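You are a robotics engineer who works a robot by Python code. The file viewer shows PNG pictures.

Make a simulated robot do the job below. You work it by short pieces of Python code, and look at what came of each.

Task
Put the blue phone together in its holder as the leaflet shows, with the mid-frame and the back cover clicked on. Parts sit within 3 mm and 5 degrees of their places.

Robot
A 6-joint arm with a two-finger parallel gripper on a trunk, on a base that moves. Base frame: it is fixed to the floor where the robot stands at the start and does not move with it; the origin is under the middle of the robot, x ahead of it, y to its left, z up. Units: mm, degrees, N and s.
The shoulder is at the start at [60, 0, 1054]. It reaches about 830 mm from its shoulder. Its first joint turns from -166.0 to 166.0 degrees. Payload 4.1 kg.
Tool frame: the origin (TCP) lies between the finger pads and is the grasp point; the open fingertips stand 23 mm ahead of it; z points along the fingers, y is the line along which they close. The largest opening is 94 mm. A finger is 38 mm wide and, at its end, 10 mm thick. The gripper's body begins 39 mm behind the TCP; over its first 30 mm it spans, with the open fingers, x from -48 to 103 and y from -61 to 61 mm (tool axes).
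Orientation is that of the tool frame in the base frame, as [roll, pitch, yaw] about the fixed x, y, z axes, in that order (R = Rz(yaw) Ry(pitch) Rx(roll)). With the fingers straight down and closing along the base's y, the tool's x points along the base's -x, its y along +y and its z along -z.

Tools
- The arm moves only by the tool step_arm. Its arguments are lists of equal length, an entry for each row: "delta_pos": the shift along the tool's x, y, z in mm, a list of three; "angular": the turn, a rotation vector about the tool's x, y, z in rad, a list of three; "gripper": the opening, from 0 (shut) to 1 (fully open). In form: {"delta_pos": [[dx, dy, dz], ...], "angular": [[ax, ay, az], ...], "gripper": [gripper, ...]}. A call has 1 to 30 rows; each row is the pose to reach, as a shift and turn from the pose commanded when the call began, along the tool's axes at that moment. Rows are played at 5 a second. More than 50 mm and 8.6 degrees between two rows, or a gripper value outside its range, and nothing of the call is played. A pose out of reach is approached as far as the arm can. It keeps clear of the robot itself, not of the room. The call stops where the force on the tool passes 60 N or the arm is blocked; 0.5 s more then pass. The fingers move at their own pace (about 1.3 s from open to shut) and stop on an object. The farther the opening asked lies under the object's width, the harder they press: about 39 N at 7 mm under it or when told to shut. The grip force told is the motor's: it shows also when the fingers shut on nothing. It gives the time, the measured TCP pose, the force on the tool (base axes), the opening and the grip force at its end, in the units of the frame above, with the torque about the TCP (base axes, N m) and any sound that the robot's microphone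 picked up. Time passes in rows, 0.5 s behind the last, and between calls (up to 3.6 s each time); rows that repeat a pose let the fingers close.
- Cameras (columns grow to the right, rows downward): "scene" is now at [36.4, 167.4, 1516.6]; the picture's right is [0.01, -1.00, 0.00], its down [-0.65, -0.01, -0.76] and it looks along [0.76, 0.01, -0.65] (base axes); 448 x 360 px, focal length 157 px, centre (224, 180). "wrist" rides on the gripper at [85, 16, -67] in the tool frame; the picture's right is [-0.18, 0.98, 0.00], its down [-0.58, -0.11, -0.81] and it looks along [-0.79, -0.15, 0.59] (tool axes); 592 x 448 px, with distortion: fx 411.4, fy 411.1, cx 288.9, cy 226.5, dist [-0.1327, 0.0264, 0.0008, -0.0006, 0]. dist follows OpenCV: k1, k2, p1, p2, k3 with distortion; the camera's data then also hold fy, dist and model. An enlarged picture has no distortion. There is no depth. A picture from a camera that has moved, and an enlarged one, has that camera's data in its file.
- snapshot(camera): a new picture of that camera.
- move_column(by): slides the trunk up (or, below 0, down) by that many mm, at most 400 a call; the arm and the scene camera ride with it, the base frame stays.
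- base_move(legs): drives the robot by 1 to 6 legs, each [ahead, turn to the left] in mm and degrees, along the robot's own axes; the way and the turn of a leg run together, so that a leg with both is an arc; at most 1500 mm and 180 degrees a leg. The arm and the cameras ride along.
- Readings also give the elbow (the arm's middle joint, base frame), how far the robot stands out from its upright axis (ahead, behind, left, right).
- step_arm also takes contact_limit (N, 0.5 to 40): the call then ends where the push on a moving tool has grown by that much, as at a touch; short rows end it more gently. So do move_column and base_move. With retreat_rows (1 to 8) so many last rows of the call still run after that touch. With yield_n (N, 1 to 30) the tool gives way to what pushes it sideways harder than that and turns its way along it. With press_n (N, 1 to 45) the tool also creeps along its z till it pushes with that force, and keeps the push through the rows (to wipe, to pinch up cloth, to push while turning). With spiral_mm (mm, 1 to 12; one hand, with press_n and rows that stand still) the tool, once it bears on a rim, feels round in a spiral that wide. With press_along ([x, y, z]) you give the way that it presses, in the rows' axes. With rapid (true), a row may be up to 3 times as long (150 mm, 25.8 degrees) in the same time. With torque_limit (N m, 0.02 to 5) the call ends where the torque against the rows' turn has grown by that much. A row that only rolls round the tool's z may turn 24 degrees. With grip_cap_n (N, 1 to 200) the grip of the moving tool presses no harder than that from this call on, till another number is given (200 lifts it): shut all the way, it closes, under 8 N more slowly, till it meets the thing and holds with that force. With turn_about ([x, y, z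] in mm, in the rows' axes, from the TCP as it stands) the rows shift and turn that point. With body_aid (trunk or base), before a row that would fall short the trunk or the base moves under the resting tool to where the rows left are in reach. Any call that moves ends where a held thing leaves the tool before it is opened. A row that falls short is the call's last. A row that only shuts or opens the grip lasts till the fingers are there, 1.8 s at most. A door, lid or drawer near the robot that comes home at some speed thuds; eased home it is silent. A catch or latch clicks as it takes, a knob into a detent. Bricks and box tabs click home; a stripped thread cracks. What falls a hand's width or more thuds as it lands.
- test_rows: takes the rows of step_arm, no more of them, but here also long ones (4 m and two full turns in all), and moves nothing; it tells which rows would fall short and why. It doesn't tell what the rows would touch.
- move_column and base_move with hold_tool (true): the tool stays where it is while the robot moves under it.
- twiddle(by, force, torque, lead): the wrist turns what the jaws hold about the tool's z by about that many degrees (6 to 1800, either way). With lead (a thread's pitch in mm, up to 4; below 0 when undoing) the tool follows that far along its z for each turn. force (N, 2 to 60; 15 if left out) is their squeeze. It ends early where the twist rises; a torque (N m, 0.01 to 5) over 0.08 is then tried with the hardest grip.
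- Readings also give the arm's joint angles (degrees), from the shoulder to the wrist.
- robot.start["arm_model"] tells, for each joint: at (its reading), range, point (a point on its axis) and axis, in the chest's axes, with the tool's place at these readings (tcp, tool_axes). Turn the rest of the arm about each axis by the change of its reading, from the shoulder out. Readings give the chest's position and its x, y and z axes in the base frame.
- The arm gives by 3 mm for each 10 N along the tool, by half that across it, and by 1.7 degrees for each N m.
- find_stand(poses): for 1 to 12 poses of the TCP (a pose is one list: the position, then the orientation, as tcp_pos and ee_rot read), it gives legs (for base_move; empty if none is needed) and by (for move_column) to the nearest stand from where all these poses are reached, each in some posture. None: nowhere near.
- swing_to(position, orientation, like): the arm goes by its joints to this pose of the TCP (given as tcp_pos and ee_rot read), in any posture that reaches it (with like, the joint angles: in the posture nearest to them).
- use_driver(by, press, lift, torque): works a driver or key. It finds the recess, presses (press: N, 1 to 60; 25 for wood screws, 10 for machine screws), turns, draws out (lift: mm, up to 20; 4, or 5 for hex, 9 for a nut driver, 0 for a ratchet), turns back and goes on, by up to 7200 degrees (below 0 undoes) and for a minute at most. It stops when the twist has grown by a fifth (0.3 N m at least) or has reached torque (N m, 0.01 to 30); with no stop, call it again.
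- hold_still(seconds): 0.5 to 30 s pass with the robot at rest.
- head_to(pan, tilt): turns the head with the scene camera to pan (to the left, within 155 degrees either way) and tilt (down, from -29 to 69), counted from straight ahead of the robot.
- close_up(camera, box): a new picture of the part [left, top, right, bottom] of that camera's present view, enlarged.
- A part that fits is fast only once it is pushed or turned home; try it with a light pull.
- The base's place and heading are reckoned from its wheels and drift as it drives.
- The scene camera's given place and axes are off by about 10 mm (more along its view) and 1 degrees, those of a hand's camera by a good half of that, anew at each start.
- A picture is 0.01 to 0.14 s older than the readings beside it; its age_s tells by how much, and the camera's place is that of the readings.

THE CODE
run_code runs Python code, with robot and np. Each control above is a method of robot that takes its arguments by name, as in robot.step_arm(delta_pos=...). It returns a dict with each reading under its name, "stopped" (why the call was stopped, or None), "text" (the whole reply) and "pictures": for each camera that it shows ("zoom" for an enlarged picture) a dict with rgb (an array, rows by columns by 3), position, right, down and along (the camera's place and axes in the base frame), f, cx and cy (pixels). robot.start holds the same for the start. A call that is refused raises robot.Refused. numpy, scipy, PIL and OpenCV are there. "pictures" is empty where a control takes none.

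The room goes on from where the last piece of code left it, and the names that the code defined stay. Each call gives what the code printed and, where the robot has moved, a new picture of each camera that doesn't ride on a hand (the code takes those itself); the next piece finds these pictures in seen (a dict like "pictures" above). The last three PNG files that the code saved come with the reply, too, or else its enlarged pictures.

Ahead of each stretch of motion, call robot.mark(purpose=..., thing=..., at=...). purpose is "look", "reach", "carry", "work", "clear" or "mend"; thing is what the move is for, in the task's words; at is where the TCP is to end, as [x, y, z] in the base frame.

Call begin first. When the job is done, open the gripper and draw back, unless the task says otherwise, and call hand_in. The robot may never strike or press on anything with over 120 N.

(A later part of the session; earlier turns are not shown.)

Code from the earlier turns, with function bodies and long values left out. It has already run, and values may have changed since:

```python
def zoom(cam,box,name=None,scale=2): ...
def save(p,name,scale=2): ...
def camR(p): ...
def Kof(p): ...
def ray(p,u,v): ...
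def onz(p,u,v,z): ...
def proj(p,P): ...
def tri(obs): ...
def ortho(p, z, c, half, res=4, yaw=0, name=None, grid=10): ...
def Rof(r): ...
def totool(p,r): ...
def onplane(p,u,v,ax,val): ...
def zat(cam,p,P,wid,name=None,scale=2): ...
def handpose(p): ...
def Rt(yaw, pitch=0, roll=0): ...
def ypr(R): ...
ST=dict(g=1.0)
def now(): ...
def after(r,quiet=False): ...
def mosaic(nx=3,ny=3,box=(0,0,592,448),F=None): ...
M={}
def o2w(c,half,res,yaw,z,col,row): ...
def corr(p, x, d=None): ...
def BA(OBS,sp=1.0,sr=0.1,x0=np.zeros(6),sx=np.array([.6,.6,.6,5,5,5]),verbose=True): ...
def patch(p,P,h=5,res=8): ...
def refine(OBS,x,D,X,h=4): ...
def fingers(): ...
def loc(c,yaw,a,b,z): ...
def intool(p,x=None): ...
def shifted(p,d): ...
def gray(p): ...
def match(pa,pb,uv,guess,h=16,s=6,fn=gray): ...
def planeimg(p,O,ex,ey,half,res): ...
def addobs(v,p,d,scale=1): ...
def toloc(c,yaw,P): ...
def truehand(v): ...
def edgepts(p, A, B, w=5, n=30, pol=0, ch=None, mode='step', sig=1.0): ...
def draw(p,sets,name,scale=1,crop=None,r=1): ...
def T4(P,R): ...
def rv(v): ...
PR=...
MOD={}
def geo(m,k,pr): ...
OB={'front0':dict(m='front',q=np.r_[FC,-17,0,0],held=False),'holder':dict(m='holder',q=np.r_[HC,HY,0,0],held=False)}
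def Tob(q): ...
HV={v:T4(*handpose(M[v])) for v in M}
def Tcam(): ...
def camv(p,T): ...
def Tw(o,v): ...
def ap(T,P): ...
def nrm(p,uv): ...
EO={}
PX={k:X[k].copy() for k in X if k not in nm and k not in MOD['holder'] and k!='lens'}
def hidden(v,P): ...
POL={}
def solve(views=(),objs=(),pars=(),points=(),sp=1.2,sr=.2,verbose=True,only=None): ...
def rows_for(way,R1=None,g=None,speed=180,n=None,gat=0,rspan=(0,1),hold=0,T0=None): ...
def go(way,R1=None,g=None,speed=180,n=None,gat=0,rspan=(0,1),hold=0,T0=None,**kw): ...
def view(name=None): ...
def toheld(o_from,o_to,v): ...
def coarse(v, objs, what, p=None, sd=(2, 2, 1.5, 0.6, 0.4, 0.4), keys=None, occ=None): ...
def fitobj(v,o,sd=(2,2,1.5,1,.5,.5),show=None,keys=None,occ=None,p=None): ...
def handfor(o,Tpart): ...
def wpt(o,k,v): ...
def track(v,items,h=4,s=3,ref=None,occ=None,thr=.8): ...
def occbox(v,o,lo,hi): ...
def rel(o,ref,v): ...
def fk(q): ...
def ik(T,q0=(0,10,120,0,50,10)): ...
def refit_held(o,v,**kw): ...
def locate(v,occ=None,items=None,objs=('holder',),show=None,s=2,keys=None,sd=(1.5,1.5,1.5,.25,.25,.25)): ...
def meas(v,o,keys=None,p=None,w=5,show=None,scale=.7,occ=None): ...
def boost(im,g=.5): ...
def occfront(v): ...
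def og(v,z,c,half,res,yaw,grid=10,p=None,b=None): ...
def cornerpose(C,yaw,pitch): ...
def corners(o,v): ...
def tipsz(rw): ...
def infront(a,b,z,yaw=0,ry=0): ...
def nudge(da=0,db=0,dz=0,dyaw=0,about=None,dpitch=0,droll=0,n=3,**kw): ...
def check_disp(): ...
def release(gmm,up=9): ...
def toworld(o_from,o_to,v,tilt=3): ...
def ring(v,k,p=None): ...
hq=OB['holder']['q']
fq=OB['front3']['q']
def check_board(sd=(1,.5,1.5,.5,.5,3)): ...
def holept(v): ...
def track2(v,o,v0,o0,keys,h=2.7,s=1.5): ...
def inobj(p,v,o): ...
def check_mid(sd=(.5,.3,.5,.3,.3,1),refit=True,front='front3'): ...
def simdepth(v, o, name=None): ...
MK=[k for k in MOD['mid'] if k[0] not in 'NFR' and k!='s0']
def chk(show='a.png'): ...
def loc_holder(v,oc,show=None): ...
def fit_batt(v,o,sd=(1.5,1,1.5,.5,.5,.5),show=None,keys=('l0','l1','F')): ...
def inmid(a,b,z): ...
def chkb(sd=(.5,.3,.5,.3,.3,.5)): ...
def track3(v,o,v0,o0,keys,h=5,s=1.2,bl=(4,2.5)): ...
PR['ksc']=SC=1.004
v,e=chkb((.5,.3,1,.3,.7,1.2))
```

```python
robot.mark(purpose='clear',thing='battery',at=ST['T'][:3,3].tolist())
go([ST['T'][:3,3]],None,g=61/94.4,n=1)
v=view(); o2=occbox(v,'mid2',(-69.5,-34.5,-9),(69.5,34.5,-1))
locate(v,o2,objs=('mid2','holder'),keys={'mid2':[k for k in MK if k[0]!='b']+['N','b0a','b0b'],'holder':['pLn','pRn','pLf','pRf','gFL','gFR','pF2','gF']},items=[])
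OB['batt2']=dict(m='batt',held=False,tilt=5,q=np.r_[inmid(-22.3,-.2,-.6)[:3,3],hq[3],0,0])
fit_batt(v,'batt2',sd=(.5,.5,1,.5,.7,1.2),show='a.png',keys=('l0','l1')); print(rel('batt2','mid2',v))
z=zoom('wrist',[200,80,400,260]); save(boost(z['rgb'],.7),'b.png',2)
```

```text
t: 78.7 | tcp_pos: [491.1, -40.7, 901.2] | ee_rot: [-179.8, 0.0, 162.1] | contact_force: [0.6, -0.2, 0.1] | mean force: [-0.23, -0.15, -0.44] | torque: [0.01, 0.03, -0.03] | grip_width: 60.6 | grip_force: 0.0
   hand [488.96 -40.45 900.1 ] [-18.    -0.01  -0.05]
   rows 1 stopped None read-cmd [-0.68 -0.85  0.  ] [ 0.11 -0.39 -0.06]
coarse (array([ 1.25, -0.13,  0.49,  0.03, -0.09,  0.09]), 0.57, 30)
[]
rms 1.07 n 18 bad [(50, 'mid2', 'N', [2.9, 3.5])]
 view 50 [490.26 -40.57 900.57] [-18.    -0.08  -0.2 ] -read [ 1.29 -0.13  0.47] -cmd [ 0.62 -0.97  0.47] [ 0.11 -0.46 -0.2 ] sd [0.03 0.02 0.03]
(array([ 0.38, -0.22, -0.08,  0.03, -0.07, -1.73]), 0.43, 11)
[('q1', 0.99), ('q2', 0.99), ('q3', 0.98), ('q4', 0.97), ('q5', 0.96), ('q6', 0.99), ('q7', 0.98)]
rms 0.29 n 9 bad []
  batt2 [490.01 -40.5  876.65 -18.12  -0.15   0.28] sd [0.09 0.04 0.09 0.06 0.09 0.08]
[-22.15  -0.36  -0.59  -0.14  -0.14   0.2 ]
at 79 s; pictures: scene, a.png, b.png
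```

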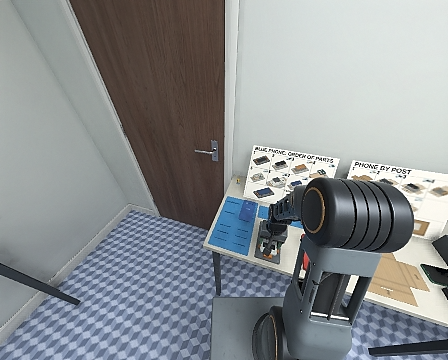

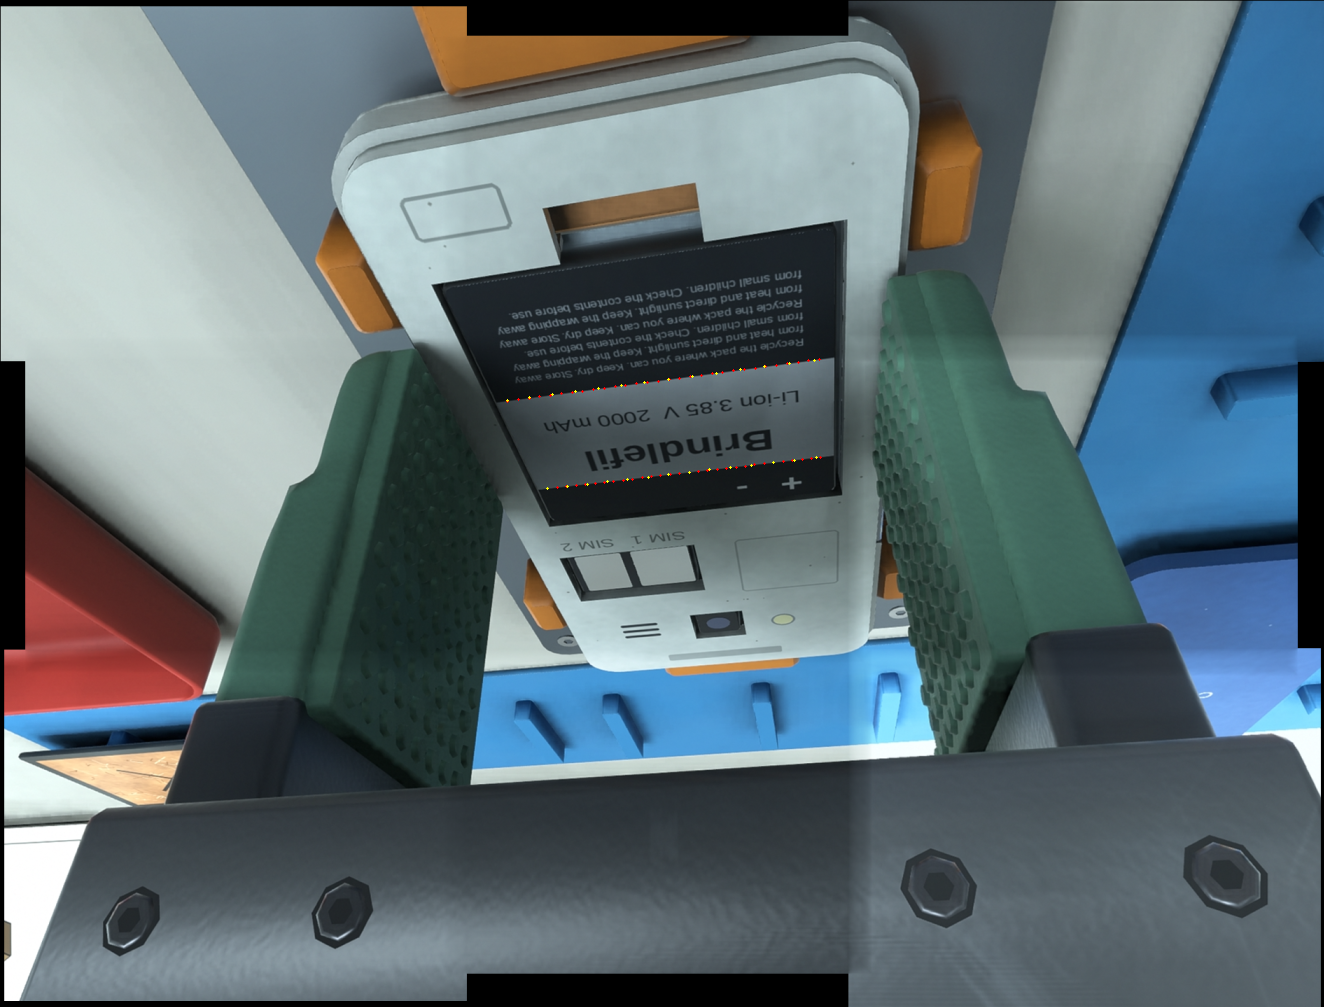

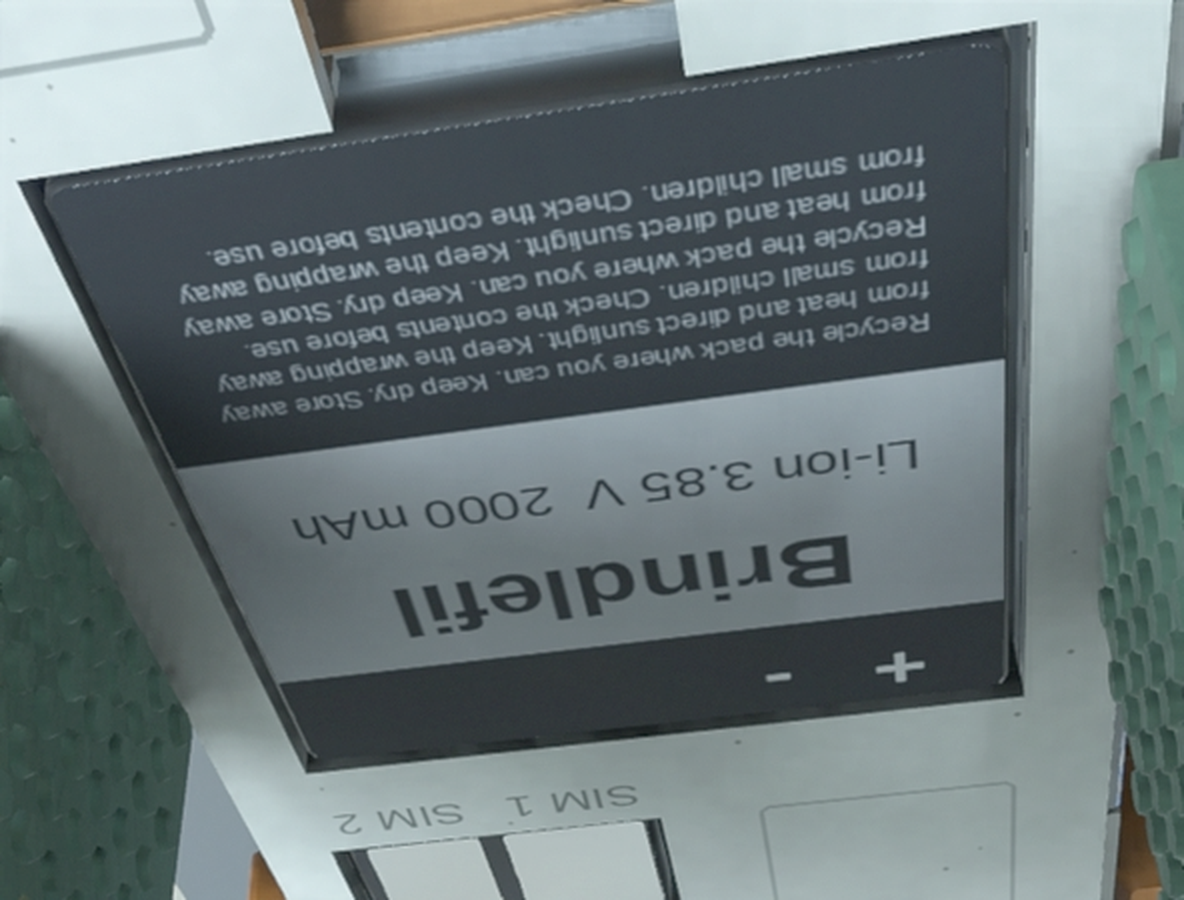

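```python
print(PX['corv'],PX['flash'])
CC=loc(PX['corv'],-19,-10,0,863.2)
save(np.hstack([og(vv,863.2,CC,(78,42),5,-19,5,b=.7) for vv in (2,3,4)]),'a.png',1.2)
save(np.hstack([og(vv,863.2,CC,(78,42),5,-19,5,b=.6) for vv in (20,27,45)]),'b.png',1.2)
```

```text
[687.16  28.69 863.32] [728.79  28.66 863.32]
at 79 s; pictures: a.png, b.png
```

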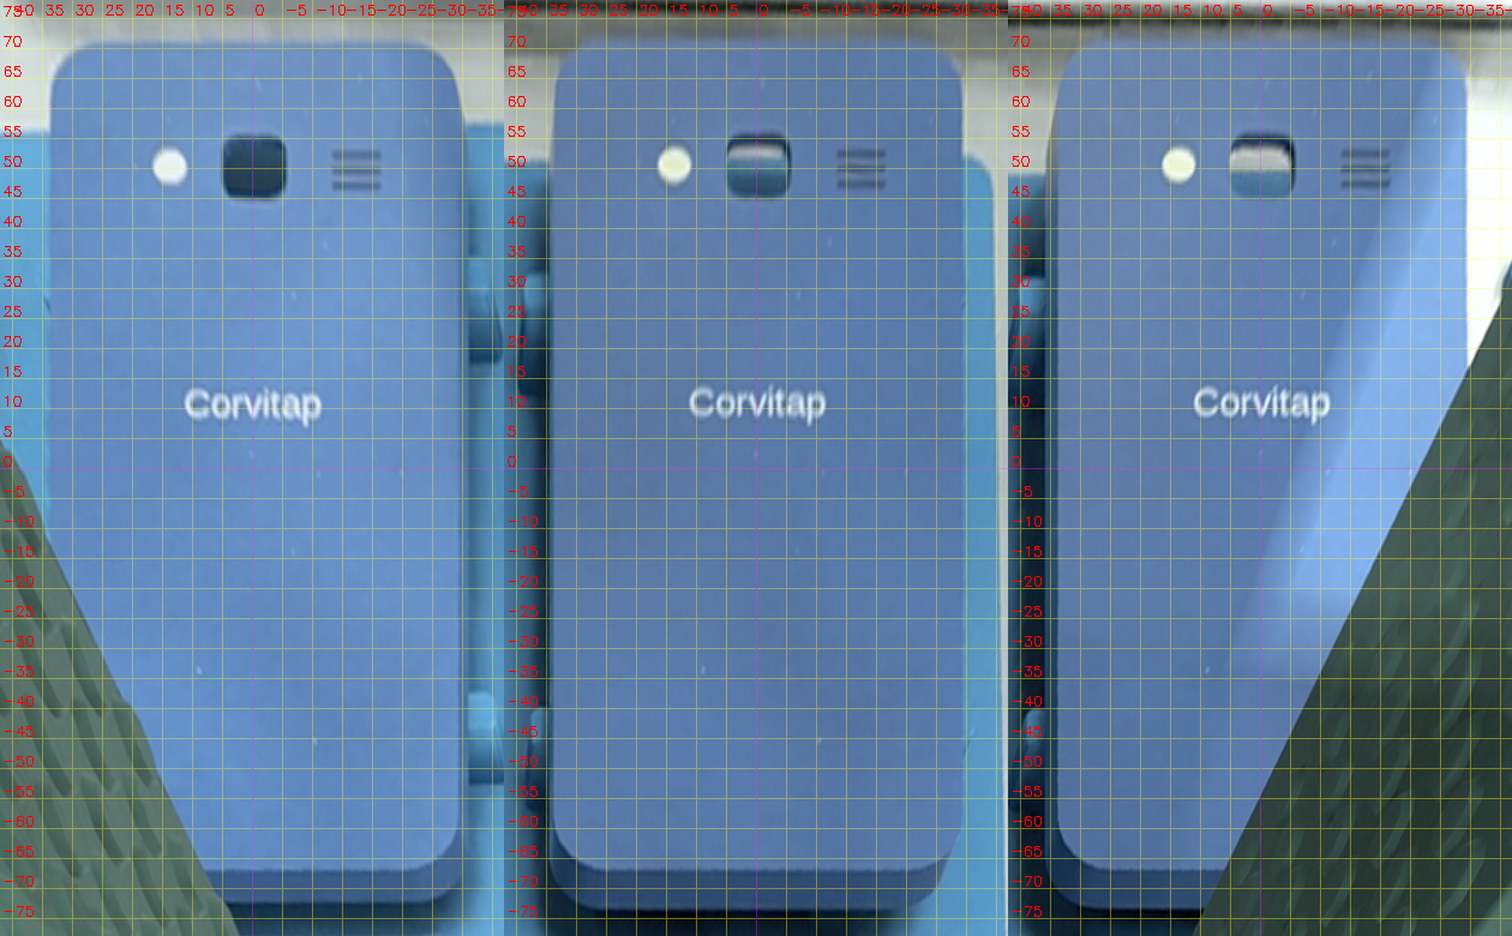

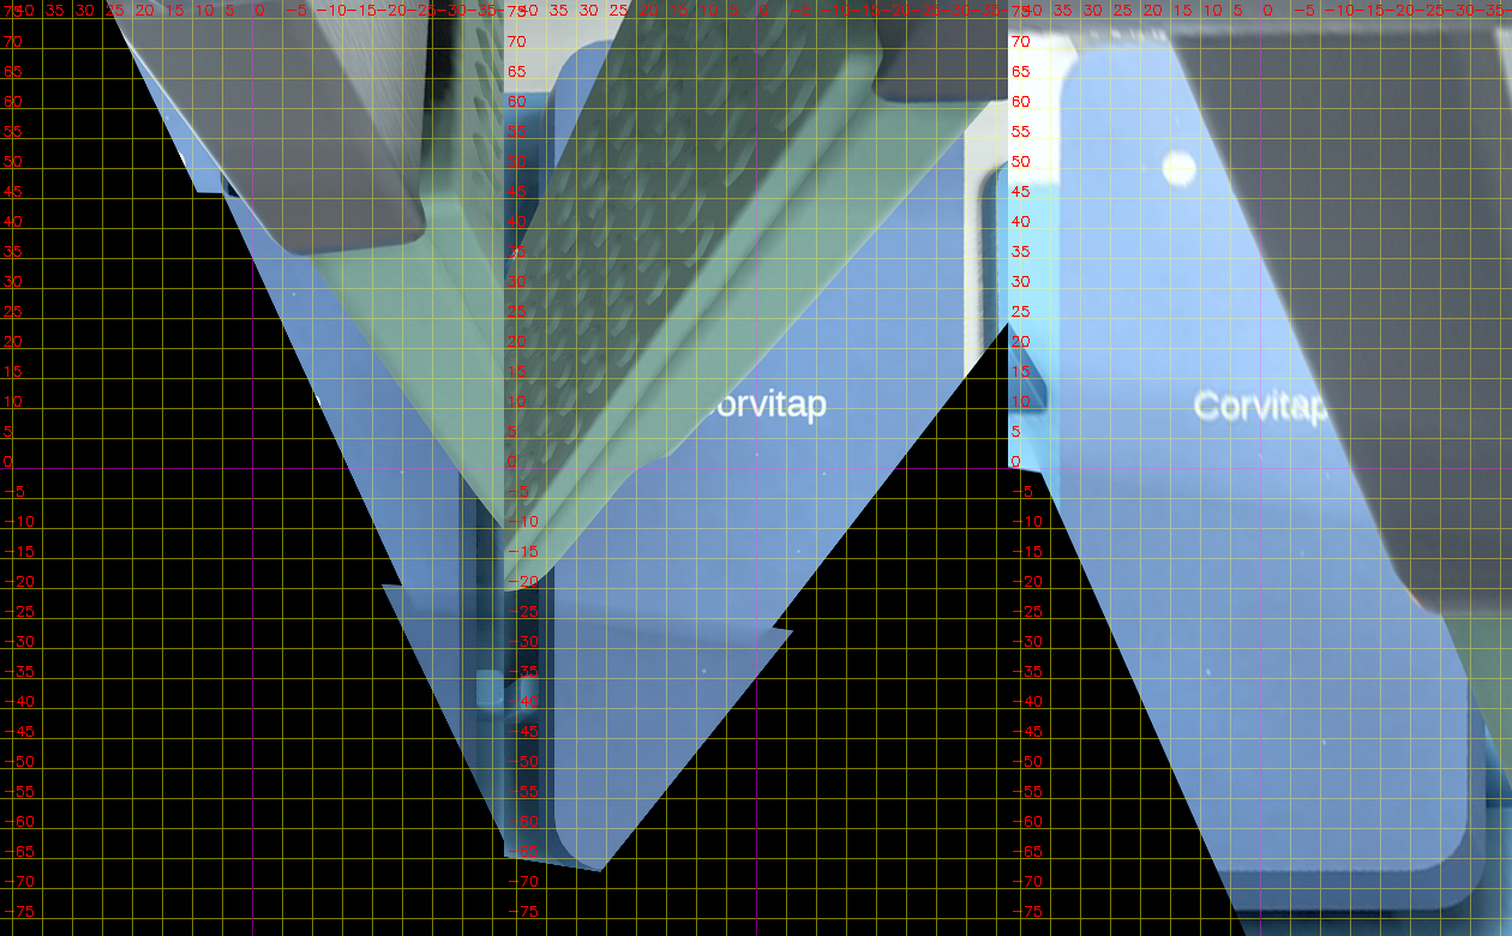

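```python
PR.update(vW=34.,vL=69.,vh0=42.7,vh1=53.7,vhW=5.4)
MOD['cover']=dict(Ln='(-58,vW,0),(-21,vW,0)',Lf='(22,vW,0),(58,vW,0)',Rn='(-58,-vW,0),(-21,-vW,0)',Rf='(22,-vW,0),(58,-vW,0)',N='(-vL,-23,0),(-vL,23,0)',F='(vL,-23,0),(vL,23,0)',
 h0='(vh0,-2.7,0),(vh0,2.7,0)',h1='(vh1,-2.7,0),(vh1,2.7,0)',hL='(45.3,vhW,0),(51,vhW,0)',hR='(45.3,-vhW,0),(51,-vhW,0)')
POL['cover','N']=(1,0,0); POL['cover','h1']=(1,0,0)
OB['cover0']=dict(m='cover',held=False,q=np.r_[loc(CC,-19,2.1,-.4,863.25),-19.05,0,0])
print(meas(2,'cover0',['Lf','N','F','h0','h1'],w=3),meas(3,'cover0',['Rn','Rf','N','F','h1'],w=3),meas(27,'cover0',['Ln','Rf'],w=4),meas(20,'cover0',['Rn'],w=4),meas(45,'cover0',['Rn','N','Lf'],w=4),meas(11,'cover0',['N'],w=3))
solve(objs=['cover0'],pars=['vh0','vh1'])
cq=OB['cover0']['q']; ST['T']=HV[50].copy()
Tg=T4(loc(cq,cq[3],0,0,cq[2]-2.9+23),Rt(cq[3])); Th=Tg.copy(); Th[2,3]+=8.5
P0=ST['T'][:3,3]; way=[P0+[0,0,28],Th[:3,3]+[0,0,34],Th[:3,3]]
rw=rows_for(way,Th[:3,:3],80/94.4,140,rspan=(.2,.85),gat=.2); print(robot.test_rows(**rw)['text']); print(toloc(hq,hq[3],tipsz(rw)).reshape(-1,6)[:,3:])
robot.mark(purpose='reach',thing='back cover',at=Tg[:3,3].tolist())
go(way,Th[:3,:3],80/94.4,140,rspan=(.2,.85),gat=.2)
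v=view(); locate(v,objs=('cover0',),show='a.png',items=[(None,'corv'),(None,'flash')],sd=(2,2,2,.3,.2,.2)); print(corners('cover0',v))
```

```text
['Lf', 'N', 'F', 'h0', 'h1'] ['Rn', 'Rf', 'N', 'F', 'h1'] ['Ln', 'Rf'] ['Rn'] ['N', 'Lf'] ['N']
rms 1.41 n 16 bad []
  cover0 [679.56  30.76 863.18 -19.08  -0.01  -0.06] sd [0.06 0.03 0.02 0.03 0.02 0.02]
  {'vh0': 42.74, 'vh1': 53.31}
every row is in reach
[[-40.9   -0.42 881.63]
 [-39.54   0.67 892.52]
 [-28.08   9.83 900.29]
 [-11.29  23.27 902.97]
 [  8.17  38.87 904.11]
 [ 29.19  55.72 904.3 ]
 [ 50.71  72.99 903.86]
 [ 71.71  89.83 902.6 ]
 [ 91.1  105.38 900.17]
 [107.57 118.59 895.4 ]
 [116.67 125.87 883.98]
 [117.18 126.28 872.81]
 [117.18 126.28 868.78]]
t: 81.8 | tcp_pos: [677.4, 33.2, 893.7] | ee_rot: [179.7, 0.1, 161.0] | contact_force: [-0.8, 0.1, 0.9] | torque: [0.04, 0.01, -0.02] | grip_width: 79.5 | grip_force: 0.0
   hand [677.15  32.64 892.08] [-19.    -0.02   0.29]
   rows 13 stopped None read-cmd [-2.    1.27 -0.93] [ 0.19 -0.48  0.08]
coarse (array([ 0.92, -0.5 ,  0.28, -0.12, -0.04, -0.06]), 0.49, 18)
[('corv', 0.93, [-0.1, -0.2]), ('flash', 0.98, [-0.0, -0.3])]
rms 1.54 n 11 bad [(51, None, 'flash', [4.6, -0.7])]
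 view 51 [678.07  32.24 892.35] [-19.12   0.08   0.13] -read [ 0.93 -0.4   0.27] -cmd [-1.07  0.87 -0.67] [ 0.07 -0.37 -0.08] sd [0.09 0.05 0.03]
[[ 17.18  40.7    6.27]
 [ 17.13 -38.8    6.08]
 [-20.82  40.73   6.26]
 [-20.87 -38.77   6.07]]
at 82 s; pictures: scene, a.png
```

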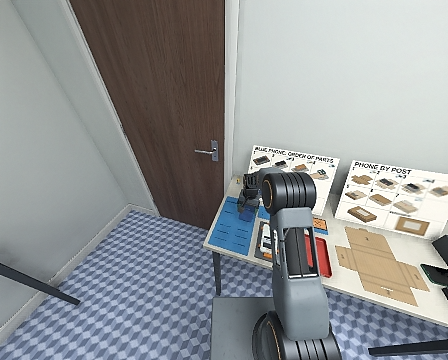

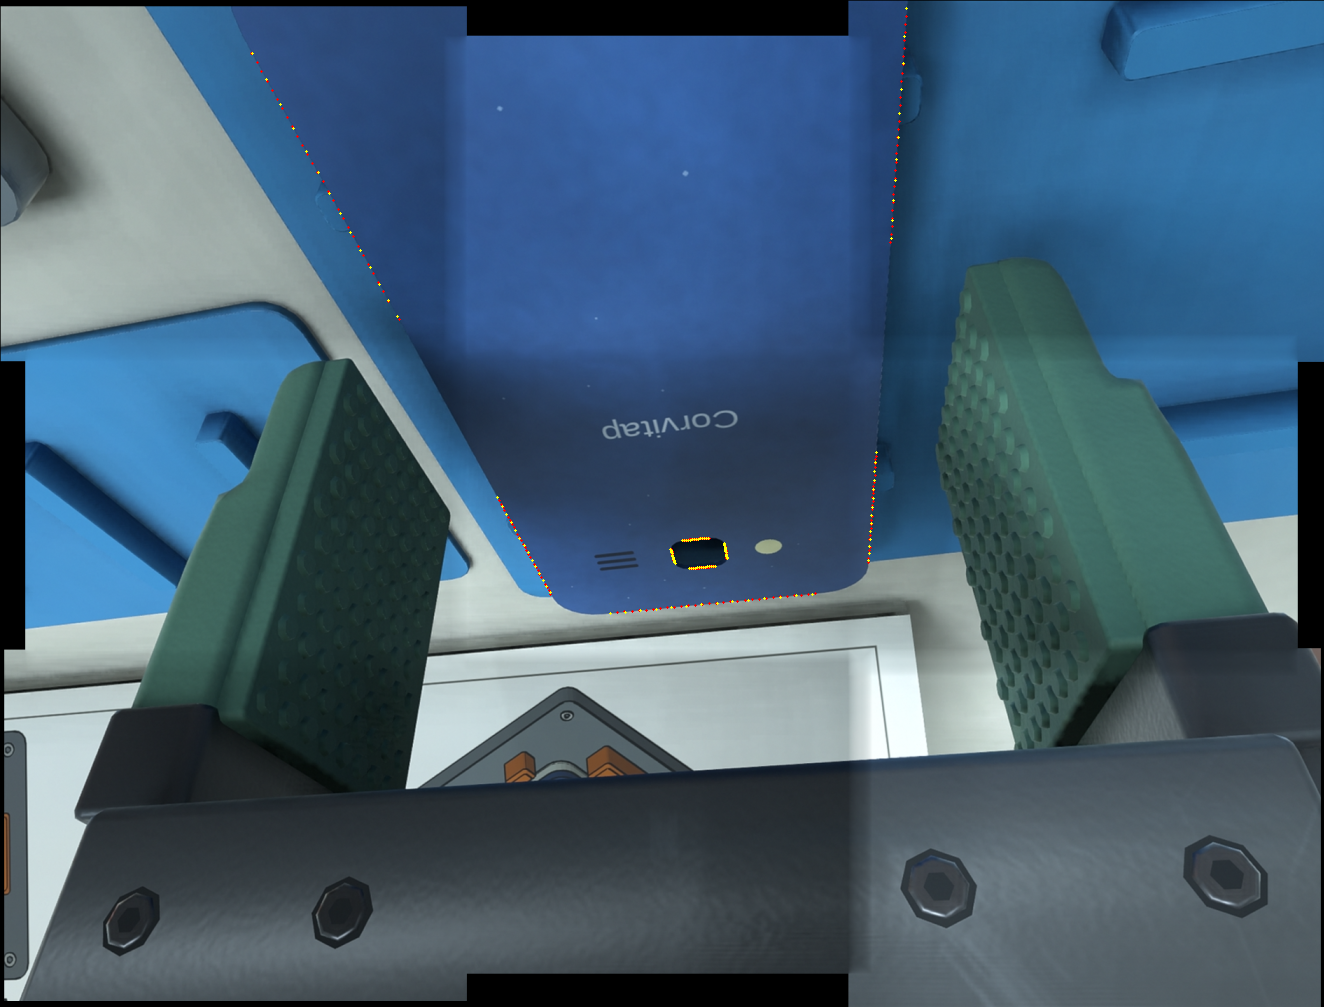

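```python
for k in [k for k in EO if k[0]==51 and k[1] is None]: del EO[k]
c51=inobj(M[51],51,'cover0'); VP=[]; vk={}
for k,uv in dict(q1=(500,108),q2=(685.5,173),q3=(715,420),q4=(625,430),q5=(768,547),q6=(616,561)).items():
    P=onz(c51,uv[0]/.7,uv[1]/.7,0); PR['v'+k+'a'],PR['v'+k+'b']=P[:2]; VP+=['v'+k+'a','v'+k+'b']; MOD['cover'][k]=f'(v{k}a,v{k}b,0),'; EO[51,'cover0',k]=nrm(M[51],np.array(uv)/.7); vk[k]=1
for vv,ks in((2,vk),(3,vk),(4,vk),(45,['q1','q2','q3','q5']),(27,['q2','q4'])): print(track2(vv,'cover0',51,'cover0',ks,h=5))
solve([51],['cover0'],VP+['vh0','vh1','vhW']); ST['T']=HV[51].copy(); c_=corners('cover0',51); print(c_)
nudge(1.0,-.6,-2.8-c_[:,2].mean(),n=4)
v=view(); locate(v,objs=('cover0',),items=[],sd=(1.5,1.5,1.5,.2,.15,.15)); print(track2(v,'cover0',51,'cover0',vk,h=5)); solve([v]); ST['T']=HV[v].copy(); print(corners('cover0',v)); save(M[v],'a.png',.5)
```

```text
[('q1', 'poor'), ('q2', 0.85), ('q3', 0.89), ('q4', 0.88), ('q5', 0.97), ('q6', 0.91)]
[('q1', 'poor'), ('q2', 0.81), ('q3', 0.9), ('q4', 0.9), ('q5', 0.98), ('q6', 0.92)]
[('q1', 'poor'), ('q2', 'poor'), ('q3', 0.91), ('q4', 0.86), ('q5', 0.98), ('q6', 0.92)]
[('q1', 'poor'), ('q2', 'poor'), ('q3', 0.79), ('q5', 0.97)]
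[('q2', 0.93), ('q4', 0.98)]
rms 1.05 n 49 bad []
 view 51 [677.8   32.34 892.42] [-19.05   0.15   0.17] -read [ 0.65 -0.3   0.34] -cmd [-1.35  0.97 -0.6 ] [ 0.14 -0.3  -0.04] sd [0.07 0.05 0.03]
  cover0 [679.52  30.8  863.2  -19.02  -0.01  -0.06] sd [0.05 0.03 0.02 0.03 0.02 0.02]
  {'vq1a': -47.68, 'vq1b': -10.1, 'vq2a': -35.98, 'vq2b': 9.17, 'vq3a': 8.46, 'vq3b': 7.74, 'vq4a': 8.08, 'vq4b': -7.25, 'vq5a': 48.15, 'vq5b': 13.95, 'vq6a': 47.4, 'vq6b': -17.19, 'vh0': 42.63, 'vh1': 53.42, 'vhW': 5.41}
[[ 16.96  40.7    6.37]
 [ 16.93 -38.8    6.12]
 [-21.04  40.71   6.31]
 [-21.07 -38.79   6.06]]
t: 82.9 | tcp_pos: [681.9, 31.3, 885.0] | ee_rot: [179.7, 0.1, 161.0] | contact_force: [0.5, -0.6, -0.1] | torque: [-0.01, 0.0, 0.01] | grip_width: 79.5 | grip_force: 0.1
   hand [679.36  31.15 884.83] [-19.03   0.13   0.21]
   rows 4 stopped None read-cmd [-0.6   0.68  0.82] [ 0.16 -0.33  0.  ]
coarse (array([ 1.16, -0.41, -1.08, -0.04, -0.01, -0.04]), 0.5, 18)
[]
rms 0.48 n 9 bad []
 view 52 [680.62  30.71 883.74] [-19.07   0.15   0.2 ] -read [ 1.26 -0.44 -1.08] -cmd [ 0.66  0.24 -0.26] [ 0.11 -0.3  -0.01] sd [0.09 0.05 0.03]
[('q1', 'poor'), ('q2', 0.89), ('q3', 0.99), ('q4', 0.99), ('q5', 1.0), ('q6', 1.0)]
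rms 0.46 n 14 bad []
 view 52 [680.54  30.75 883.76] [-19.07   0.18   0.19] -read [ 1.18 -0.4  -1.07] -cmd [ 0.58  0.27 -0.25] [ 0.12 -0.28 -0.02] sd [0.04 0.03 0.02]
[[ 20.09  40.09  -2.27]
 [ 20.02 -39.41  -2.55]
 [-17.91  40.13  -2.34]
 [-17.98 -39.37  -2.63]]
at 83 s; pictures: scene, a.png
```

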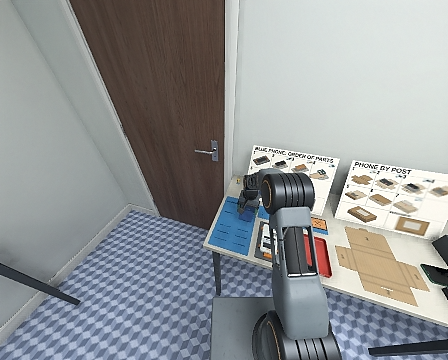

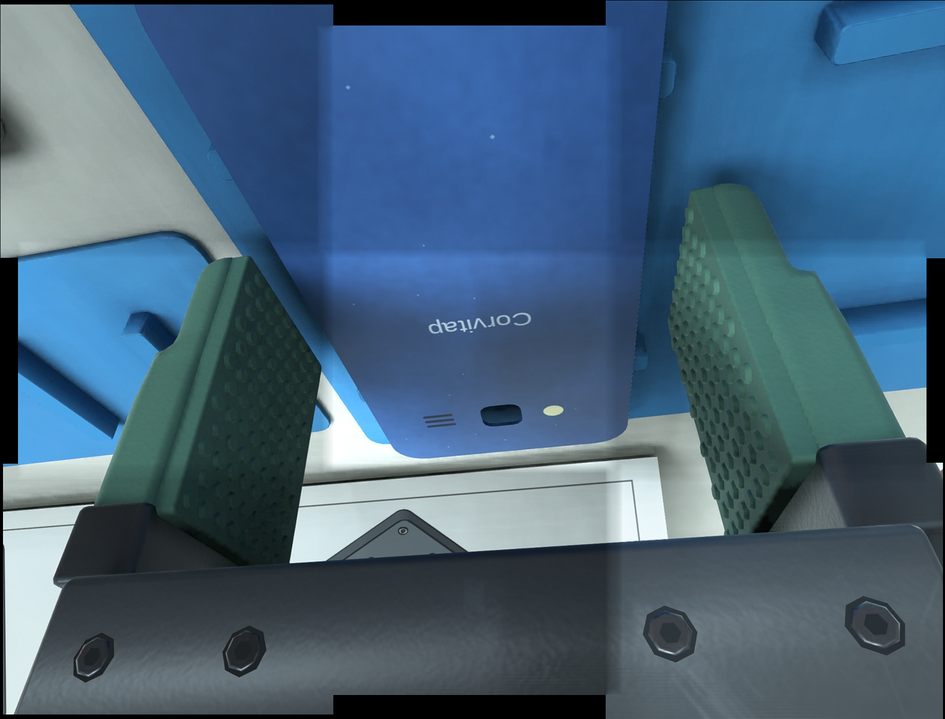

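```python
go([ST['T'][:3,3]],None,g=62/94.4,n=1,hold=2,grip_cap_n=26)
def fit_cover(v,o,sd=(1,.5,1,.4,.4,.5),show=None,keys=None):
    for k in [k for k in EO if k[1]==o]: del EO[k]
    if sd: print(coarse(v,[o],o,sd=sd,keys={o:keys} if keys else None))
    print(track2(v,o,51,'cover0',['q1','q2'],h=1.5,s=2)+track2(v,o,51,'cover0',['q3','q4','q5','q6'],h=5,s=2)); meas(v,o,keys,w=3); solve(objs=[o],verbose=False)
    meas(v,o,keys,w=3,show=show); solve(objs=[o])
v=view(); toheld('cover0','cover1',52); OB['cover1']['tilt']=1000; OB['cover1']['q'][1]=0.15
fit_cover(v,'cover1',show='a.png'); print(corners('cover1',v))
```

```text
t: 84.3 | tcp_pos: [682.3, 31.2, 884.8] | ee_rot: [179.7, 0.1, 161.0] | contact_force: [0.2, 0.5, -0.3] | mean force: [-0.07, -0.07, -0.04] | torque: [0.0, -0.01, 0.01] | grip_width: 67.1 | grip_force: 22.5
   hand [679.35  31.34 885.32] [-19.01   0.12   0.19]
   rows 3 stopped None read-cmd [-0.61  0.87  1.32] [ 0.17 -0.34 -0.02]
(array([-0.07,  0.03, -0.48, -0.01,  0.03, -0.04]), 0.5, 18)
[('q1', 0.98), ('q2', 0.98), ('q3', 0.99), ('q4', 0.99), ('q5', 1.0), ('q6', 1.0)]
rms 0.52 n 15 bad []
  cover1 [ -0.97   0.19 -21.09   0.02  -0.23   0.1 ] sd [0.03 0.01 0.02 0.01 0.06 0.02]
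[[ 19.99  33.36  -1.74]
 [ 19.96 -33.74  -2.01]
 [-18.01  33.37  -1.81]
 [-18.04 -33.73  -2.08]]
at 84 s; pictures: scene, a.png
```

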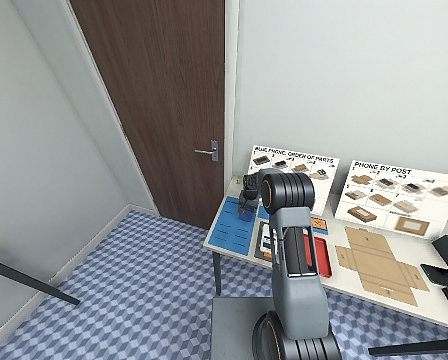

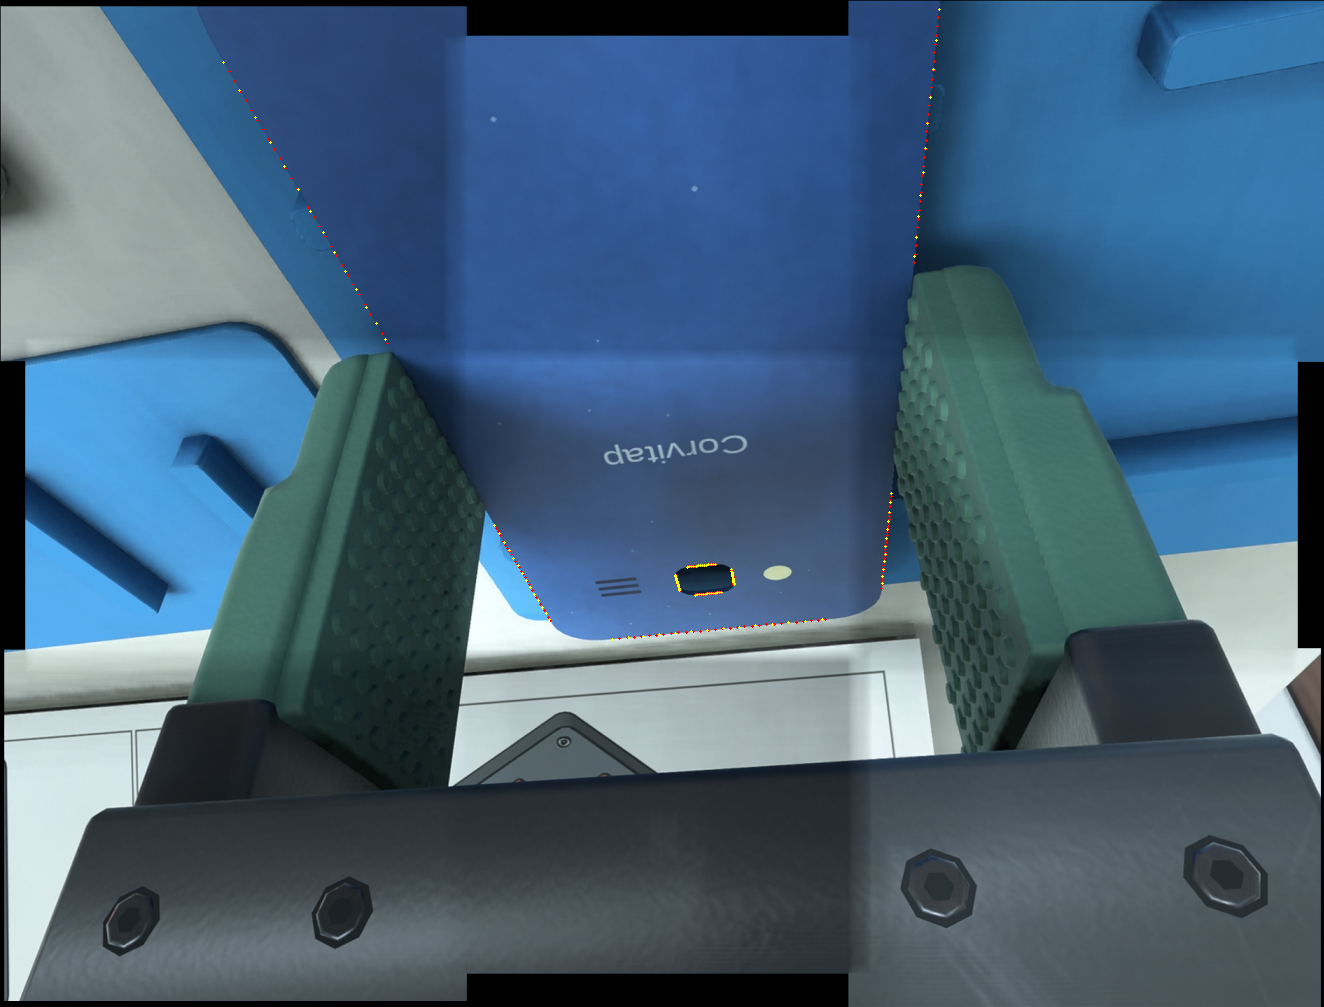

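```python
def inhold(a,b,z): return Tob(np.r_[hq[:4],0,0])@Tob(np.array([a,b,z,0,0,0]))
Tt=handfor('cover1',inhold(0,0,29)); P0=ST['T'][:3,3]
robot.mark(purpose='carry',thing='back cover onto the phone',at=handfor('cover1',inhold(0,0,18.5))[:3,3].tolist())
way=[P0+[0,0,52],Tt[:3,3]+[0,0,24],Tt[:3,3]]
go(way,Tt[:3,:3],speed=115,rspan=(.2,.8))
def chkc(sd=None,keys=('Ln','Rn','h0','h1')):
    v=view(); fit_cover(v,'cover1',sd=sd,keys=list(keys))
    loc_holder(v,occbox(v,'cover1',(-69.5,-34.5,-4),(69.5,34.5,.2)),show='a.png'); e=rel('cover1','holder',v); print(e); return v,e
v,e=chkc((.5,.3,.5,.3,.3,1))
```

```text
t: 87.9 | tcp_pos: [513.8, -46.6, 909.2] | ee_rot: [179.6, 0.3, 161.9] | contact_force: [-0.5, 0.2, 0.7] | torque: [0.04, 0.03, 0.02] | grip_width: 67.1 | grip_force: 23.0
   hand [512.96 -47.77 908.51] [-18.08   0.42   0.42]
   rows 16 stopped None read-cmd [0.75 0.09 0.85] [ 0.09 -0.02  0.18]
(array([ 0.  ,  0.01, -0.01, -0.  ,  0.  , -0.03]), 0.53, 7)
[('q1', 0.99), ('q2', 0.99), ('q3', 0.99), ('q4', 0.99), ('q5', 1.0), ('q6', 0.99)]
rms 0.3 n 10 bad []
  cover1 [ -0.96   0.2  -21.11   0.03  -0.12   0.11] sd [0.03 0.02 0.02 0.02 0.08 0.02]
(array([-0.08,  0.95, -0.12,  0.04,  0.03,  0.01]), 0.55, 7)
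[('sFL', 0.7, [0.125, 0.0625])]
['sFL', 'pLn', 'pRn', 'pRf']
rms 0.27 n 14 bad []
 view 54 [513.24 -46.99 908.31] [-18.09   0.22   0.47] -read [ 0.28  0.78 -0.2 ] -cmd [1.04 0.87 0.65] [ 0.08 -0.22  0.22] sd [0.45 0.14 0.06]
[ 1.09  1.   27.47 -0.09  0.35 -0.13]
at 88 s; pictures: scene, a.png
```

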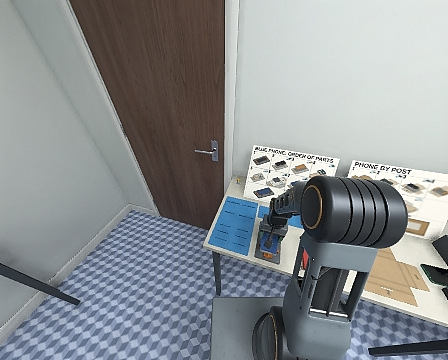

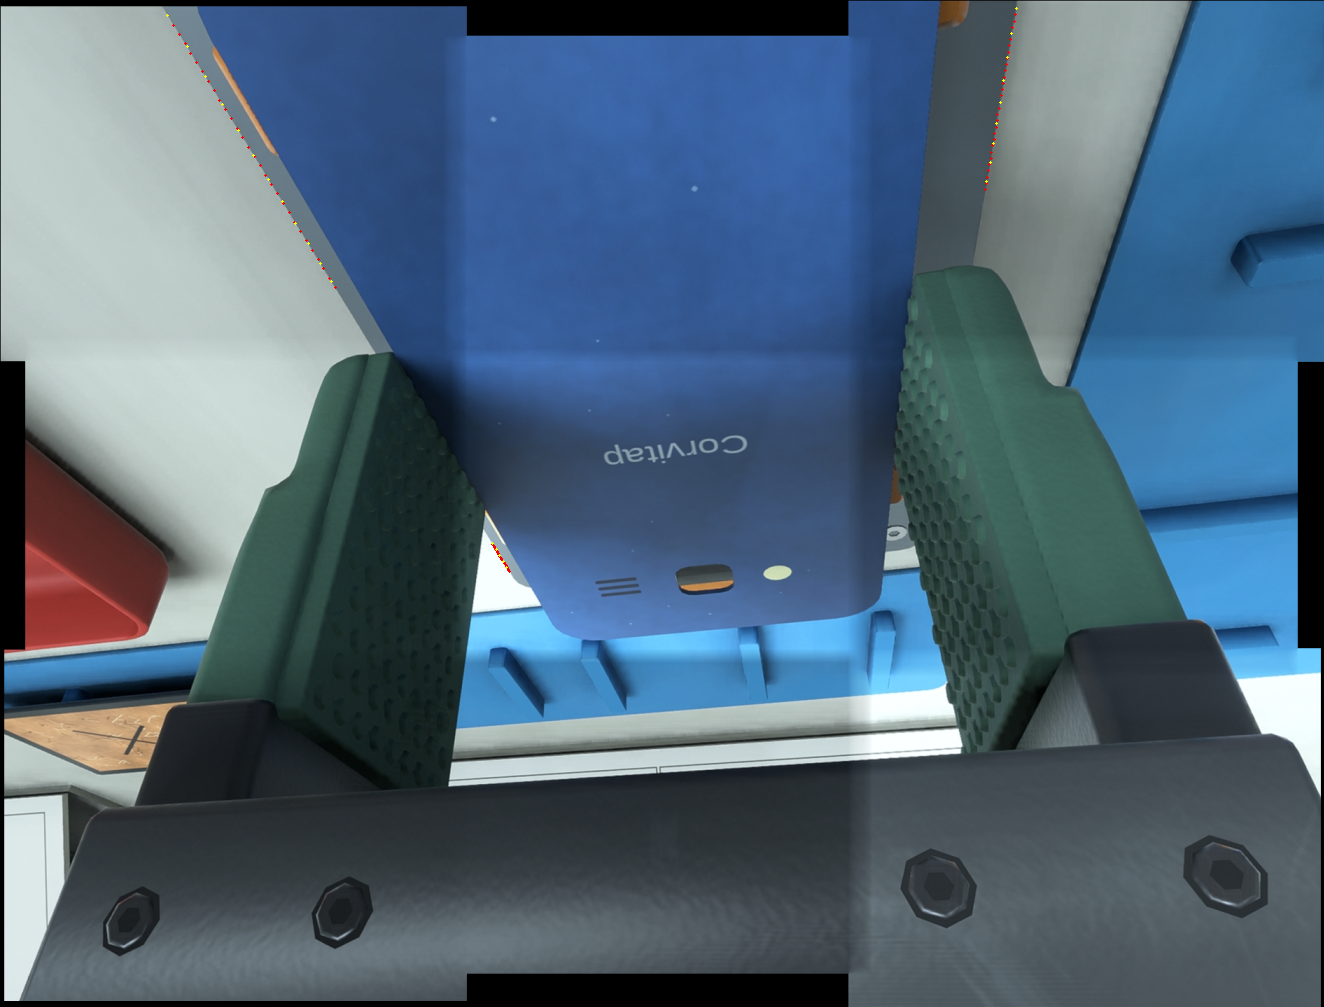

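```python
MOD['holder'].update(gNL2='(-gA+gl,38.2,gz),(-gA+gl,40.6,gz)',pF3='(pL,40,-pz),(pL,45,-pz)'); POL['holder','pF3']=(1,0,0)
c45=camv(M[45],HV[45]); PX['X']=onz(c45,181/.7,762/.7,860.8); EO[45,None,'X']=nrm(M[45],np.array([181,762])/.7)
print(track(1,[(None,'X')],h=8,s=4,thr=.5)); solve(points=['X']); print(PX['X'])
def extra(v):
    meas(v,'holder',['gNL2','pF3'],w=6); print(track(v,[(None,'X')],h=8,s=4,ref=45,thr=.6)); solve([v]); print([k[2] for k in EO if k[0]==v and k[1]!='cover1']); ST['T']=HV[v].copy(); e=rel('cover1','holder',v); print(e); return e
e=extra(v)
```

```text
[('X', 0.96, [-0.5, 1.4])]
rms 0.01 n 2 bad []
[ 598.37 -304.78  861.39]
[]
rms 0.73 n 16 bad []
 view 54 [513.12 -47.   908.32] [-18.09   0.23   0.5 ] -read [ 0.16  0.77 -0.19] -cmd [0.92 0.86 0.66] [ 0.08 -0.21  0.26] sd [0.1  0.12 0.03]
['sFL', 'pLn', 'pRn', 'pRf', 'gNL2', 'pF3']
[ 0.98  0.97 27.48 -0.08  0.38 -0.14]
at 88 s; pictures: none, as the robot has not moved
```

```python
nudge(-.7,-.5,22.9-e[2],.08,about=Tw('cover1',v)[:3,3],droll=-.25,dpitch=-.05,n=4)
v,e=chkc(); e=extra(v)
```

```text
t: 89.2 | tcp_pos: [513.0, -48.8, 904.5] | ee_rot: [180.0, 0.1, 161.9] | contact_force: [0.2, 0.1, 0.2] | torque: [0.0, -0.03, 0.04] | grip_width: 67.1 | grip_force: 23.1
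   hand [513.16 -49.1  904.7 ] [-18.06   0.15   0.1 ]
   rows 4 stopped None read-cmd [ 1.72 -1.04  1.62] [ 0.03 -0.24  0.11]
[('q1', 1.0), ('q2', 1.0), ('q3', 0.99), ('q4', 0.99), ('q5', 1.0), ('q6', 0.99)]
rms 0.3 n 10 bad []
  cover1 [ -0.95   0.19 -21.12   0.02  -0.12   0.1 ] sd [0.03 0.02 0.02 0.02 0.08 0.02]
(array([-0.67,  0.68, -0.84,  0.03,  0.02,  0.09]), 0.56, 9)
[]
['pLn', 'pRn', 'pRf', 'gNL', 'pF2']
rms 0.28 n 15 bad []
 view 55 [512.53 -48.42 903.85] [-18.02   0.02   0.08] -read [-0.63  0.69 -0.85] -cmd [ 1.09 -0.36  0.77] [ 0.07 -0.38  0.09] sd [0.14 0.18 0.03]
[ 0.79 -0.72 23.01 -0.02 -0.03  0.07]
[]
rms 0.28 n 17 bad []
 view 55 [512.53 -48.43 903.85] [-18.02   0.01   0.09] -read [-0.63  0.68 -0.85] -cmd [ 1.09 -0.36  0.77] [ 0.07 -0.38  0.1 ] sd [0.14 0.18 0.02]
['pLn', 'pRn', 'pRf', 'gNL', 'pF2', 'gNL2', 'pF3']
[ 0.79 -0.72 23.01 -0.02 -0.02  0.07]
at 89 s; pictures: scene, a.png
```

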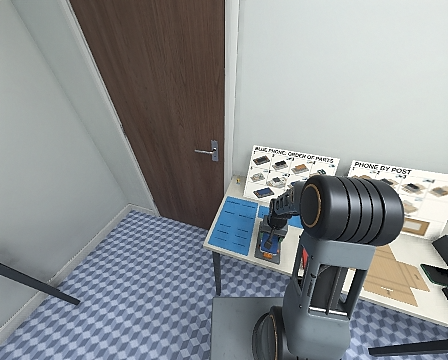

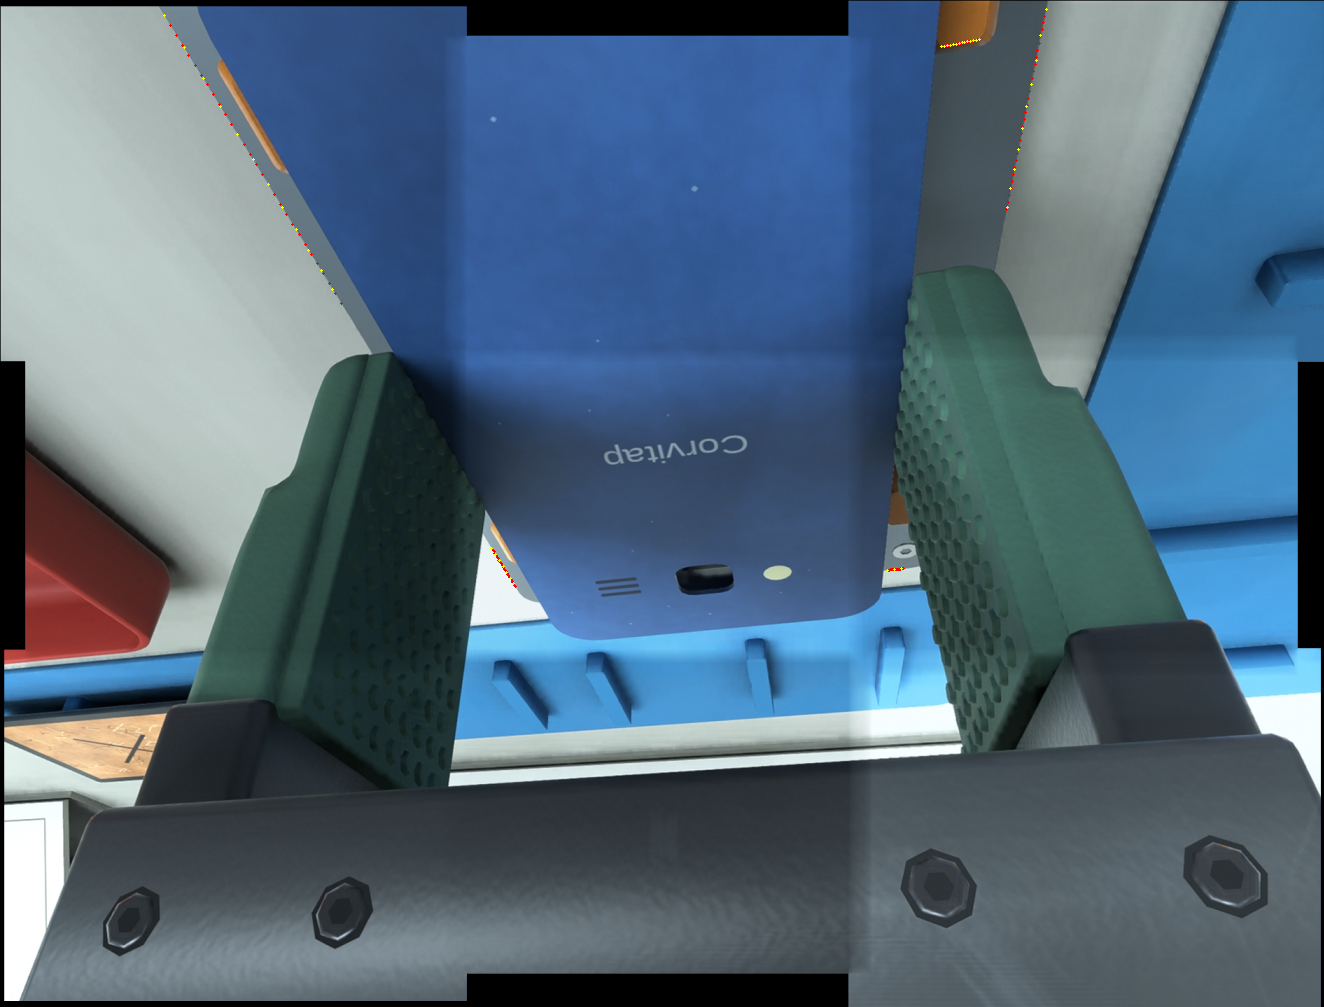

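```python
P0=ST['T'][:3,3]
go([loc(P0,fq[3],-.75,.45,P0[2]-.6),loc(P0,fq[3],-.75,.45,P0[2]-3.1)],None,n=5)
v,e=chkc((.5,.3,.5,.3,.3,1)); e=extra(v)
```

```text
t: 90.2 | tcp_pos: [512.5, -48.4, 902.1] | ee_rot: [180.0, 0.2, 161.9] | contact_force: [-0.2, 0.8, -1.1] | torque: [-0.01, 0.0, 0.03] | grip_width: 67.1 | grip_force: 22.7
   hand [511.98 -47.58 901.36] [-17.96   0.19   0.11]
   rows 5 stopped None read-cmd [ 1.09 -0.17  1.38] [ 0.13 -0.2   0.12]
(array([-0.,  0., -0., -0.,  0.,  0.]), 0.55, 7)
[('q1', 1.0), ('q2', 0.99), ('q3', 0.99), ('q4', 0.99), ('q5', 1.0), ('q6', 0.99)]
rms 0.28 n 10 bad []
  cover1 [ -0.95   0.2  -21.12   0.02  -0.12   0.1 ] sd [0.03 0.02 0.02 0.02 0.08 0.02]
(array([-0.48, -0.2 ,  0.27, -0.01, -0.  ,  0.04]), 0.56, 9)
[('sFL', 0.86, [-0.0625, -0.1875])]
['sFL', 'pLn', 'pRn', 'pRf', 'gNL', 'pF2']
rms 0.32 n 16 bad []
 view 56 [511.65 -47.53 901.62] [-17.97   0.18  -0.15] -read [-0.33  0.05  0.26] -cmd [ 0.76 -0.12  1.64] [ 0.12 -0.21 -0.14] sd [0.09 0.11 0.03]
[-0.26 -0.23 20.77  0.02 -0.26 -0.1 ]
[]
rms 0.42 n 18 bad []
 view 56 [511.64 -47.54 901.62] [-17.98   0.18  -0.14] -read [-0.33  0.04  0.26] -cmd [ 0.76 -0.13  1.64] [ 0.11 -0.21 -0.13] sd [0.09 0.11 0.02]
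['sFL', 'pLn', 'pRn', 'pRf', 'gNL', 'pF2', 'gNL2', 'pF3']
[-0.27 -0.24 20.77  0.02 -0.26 -0.09]
at 90 s; pictures: scene, a.png
```

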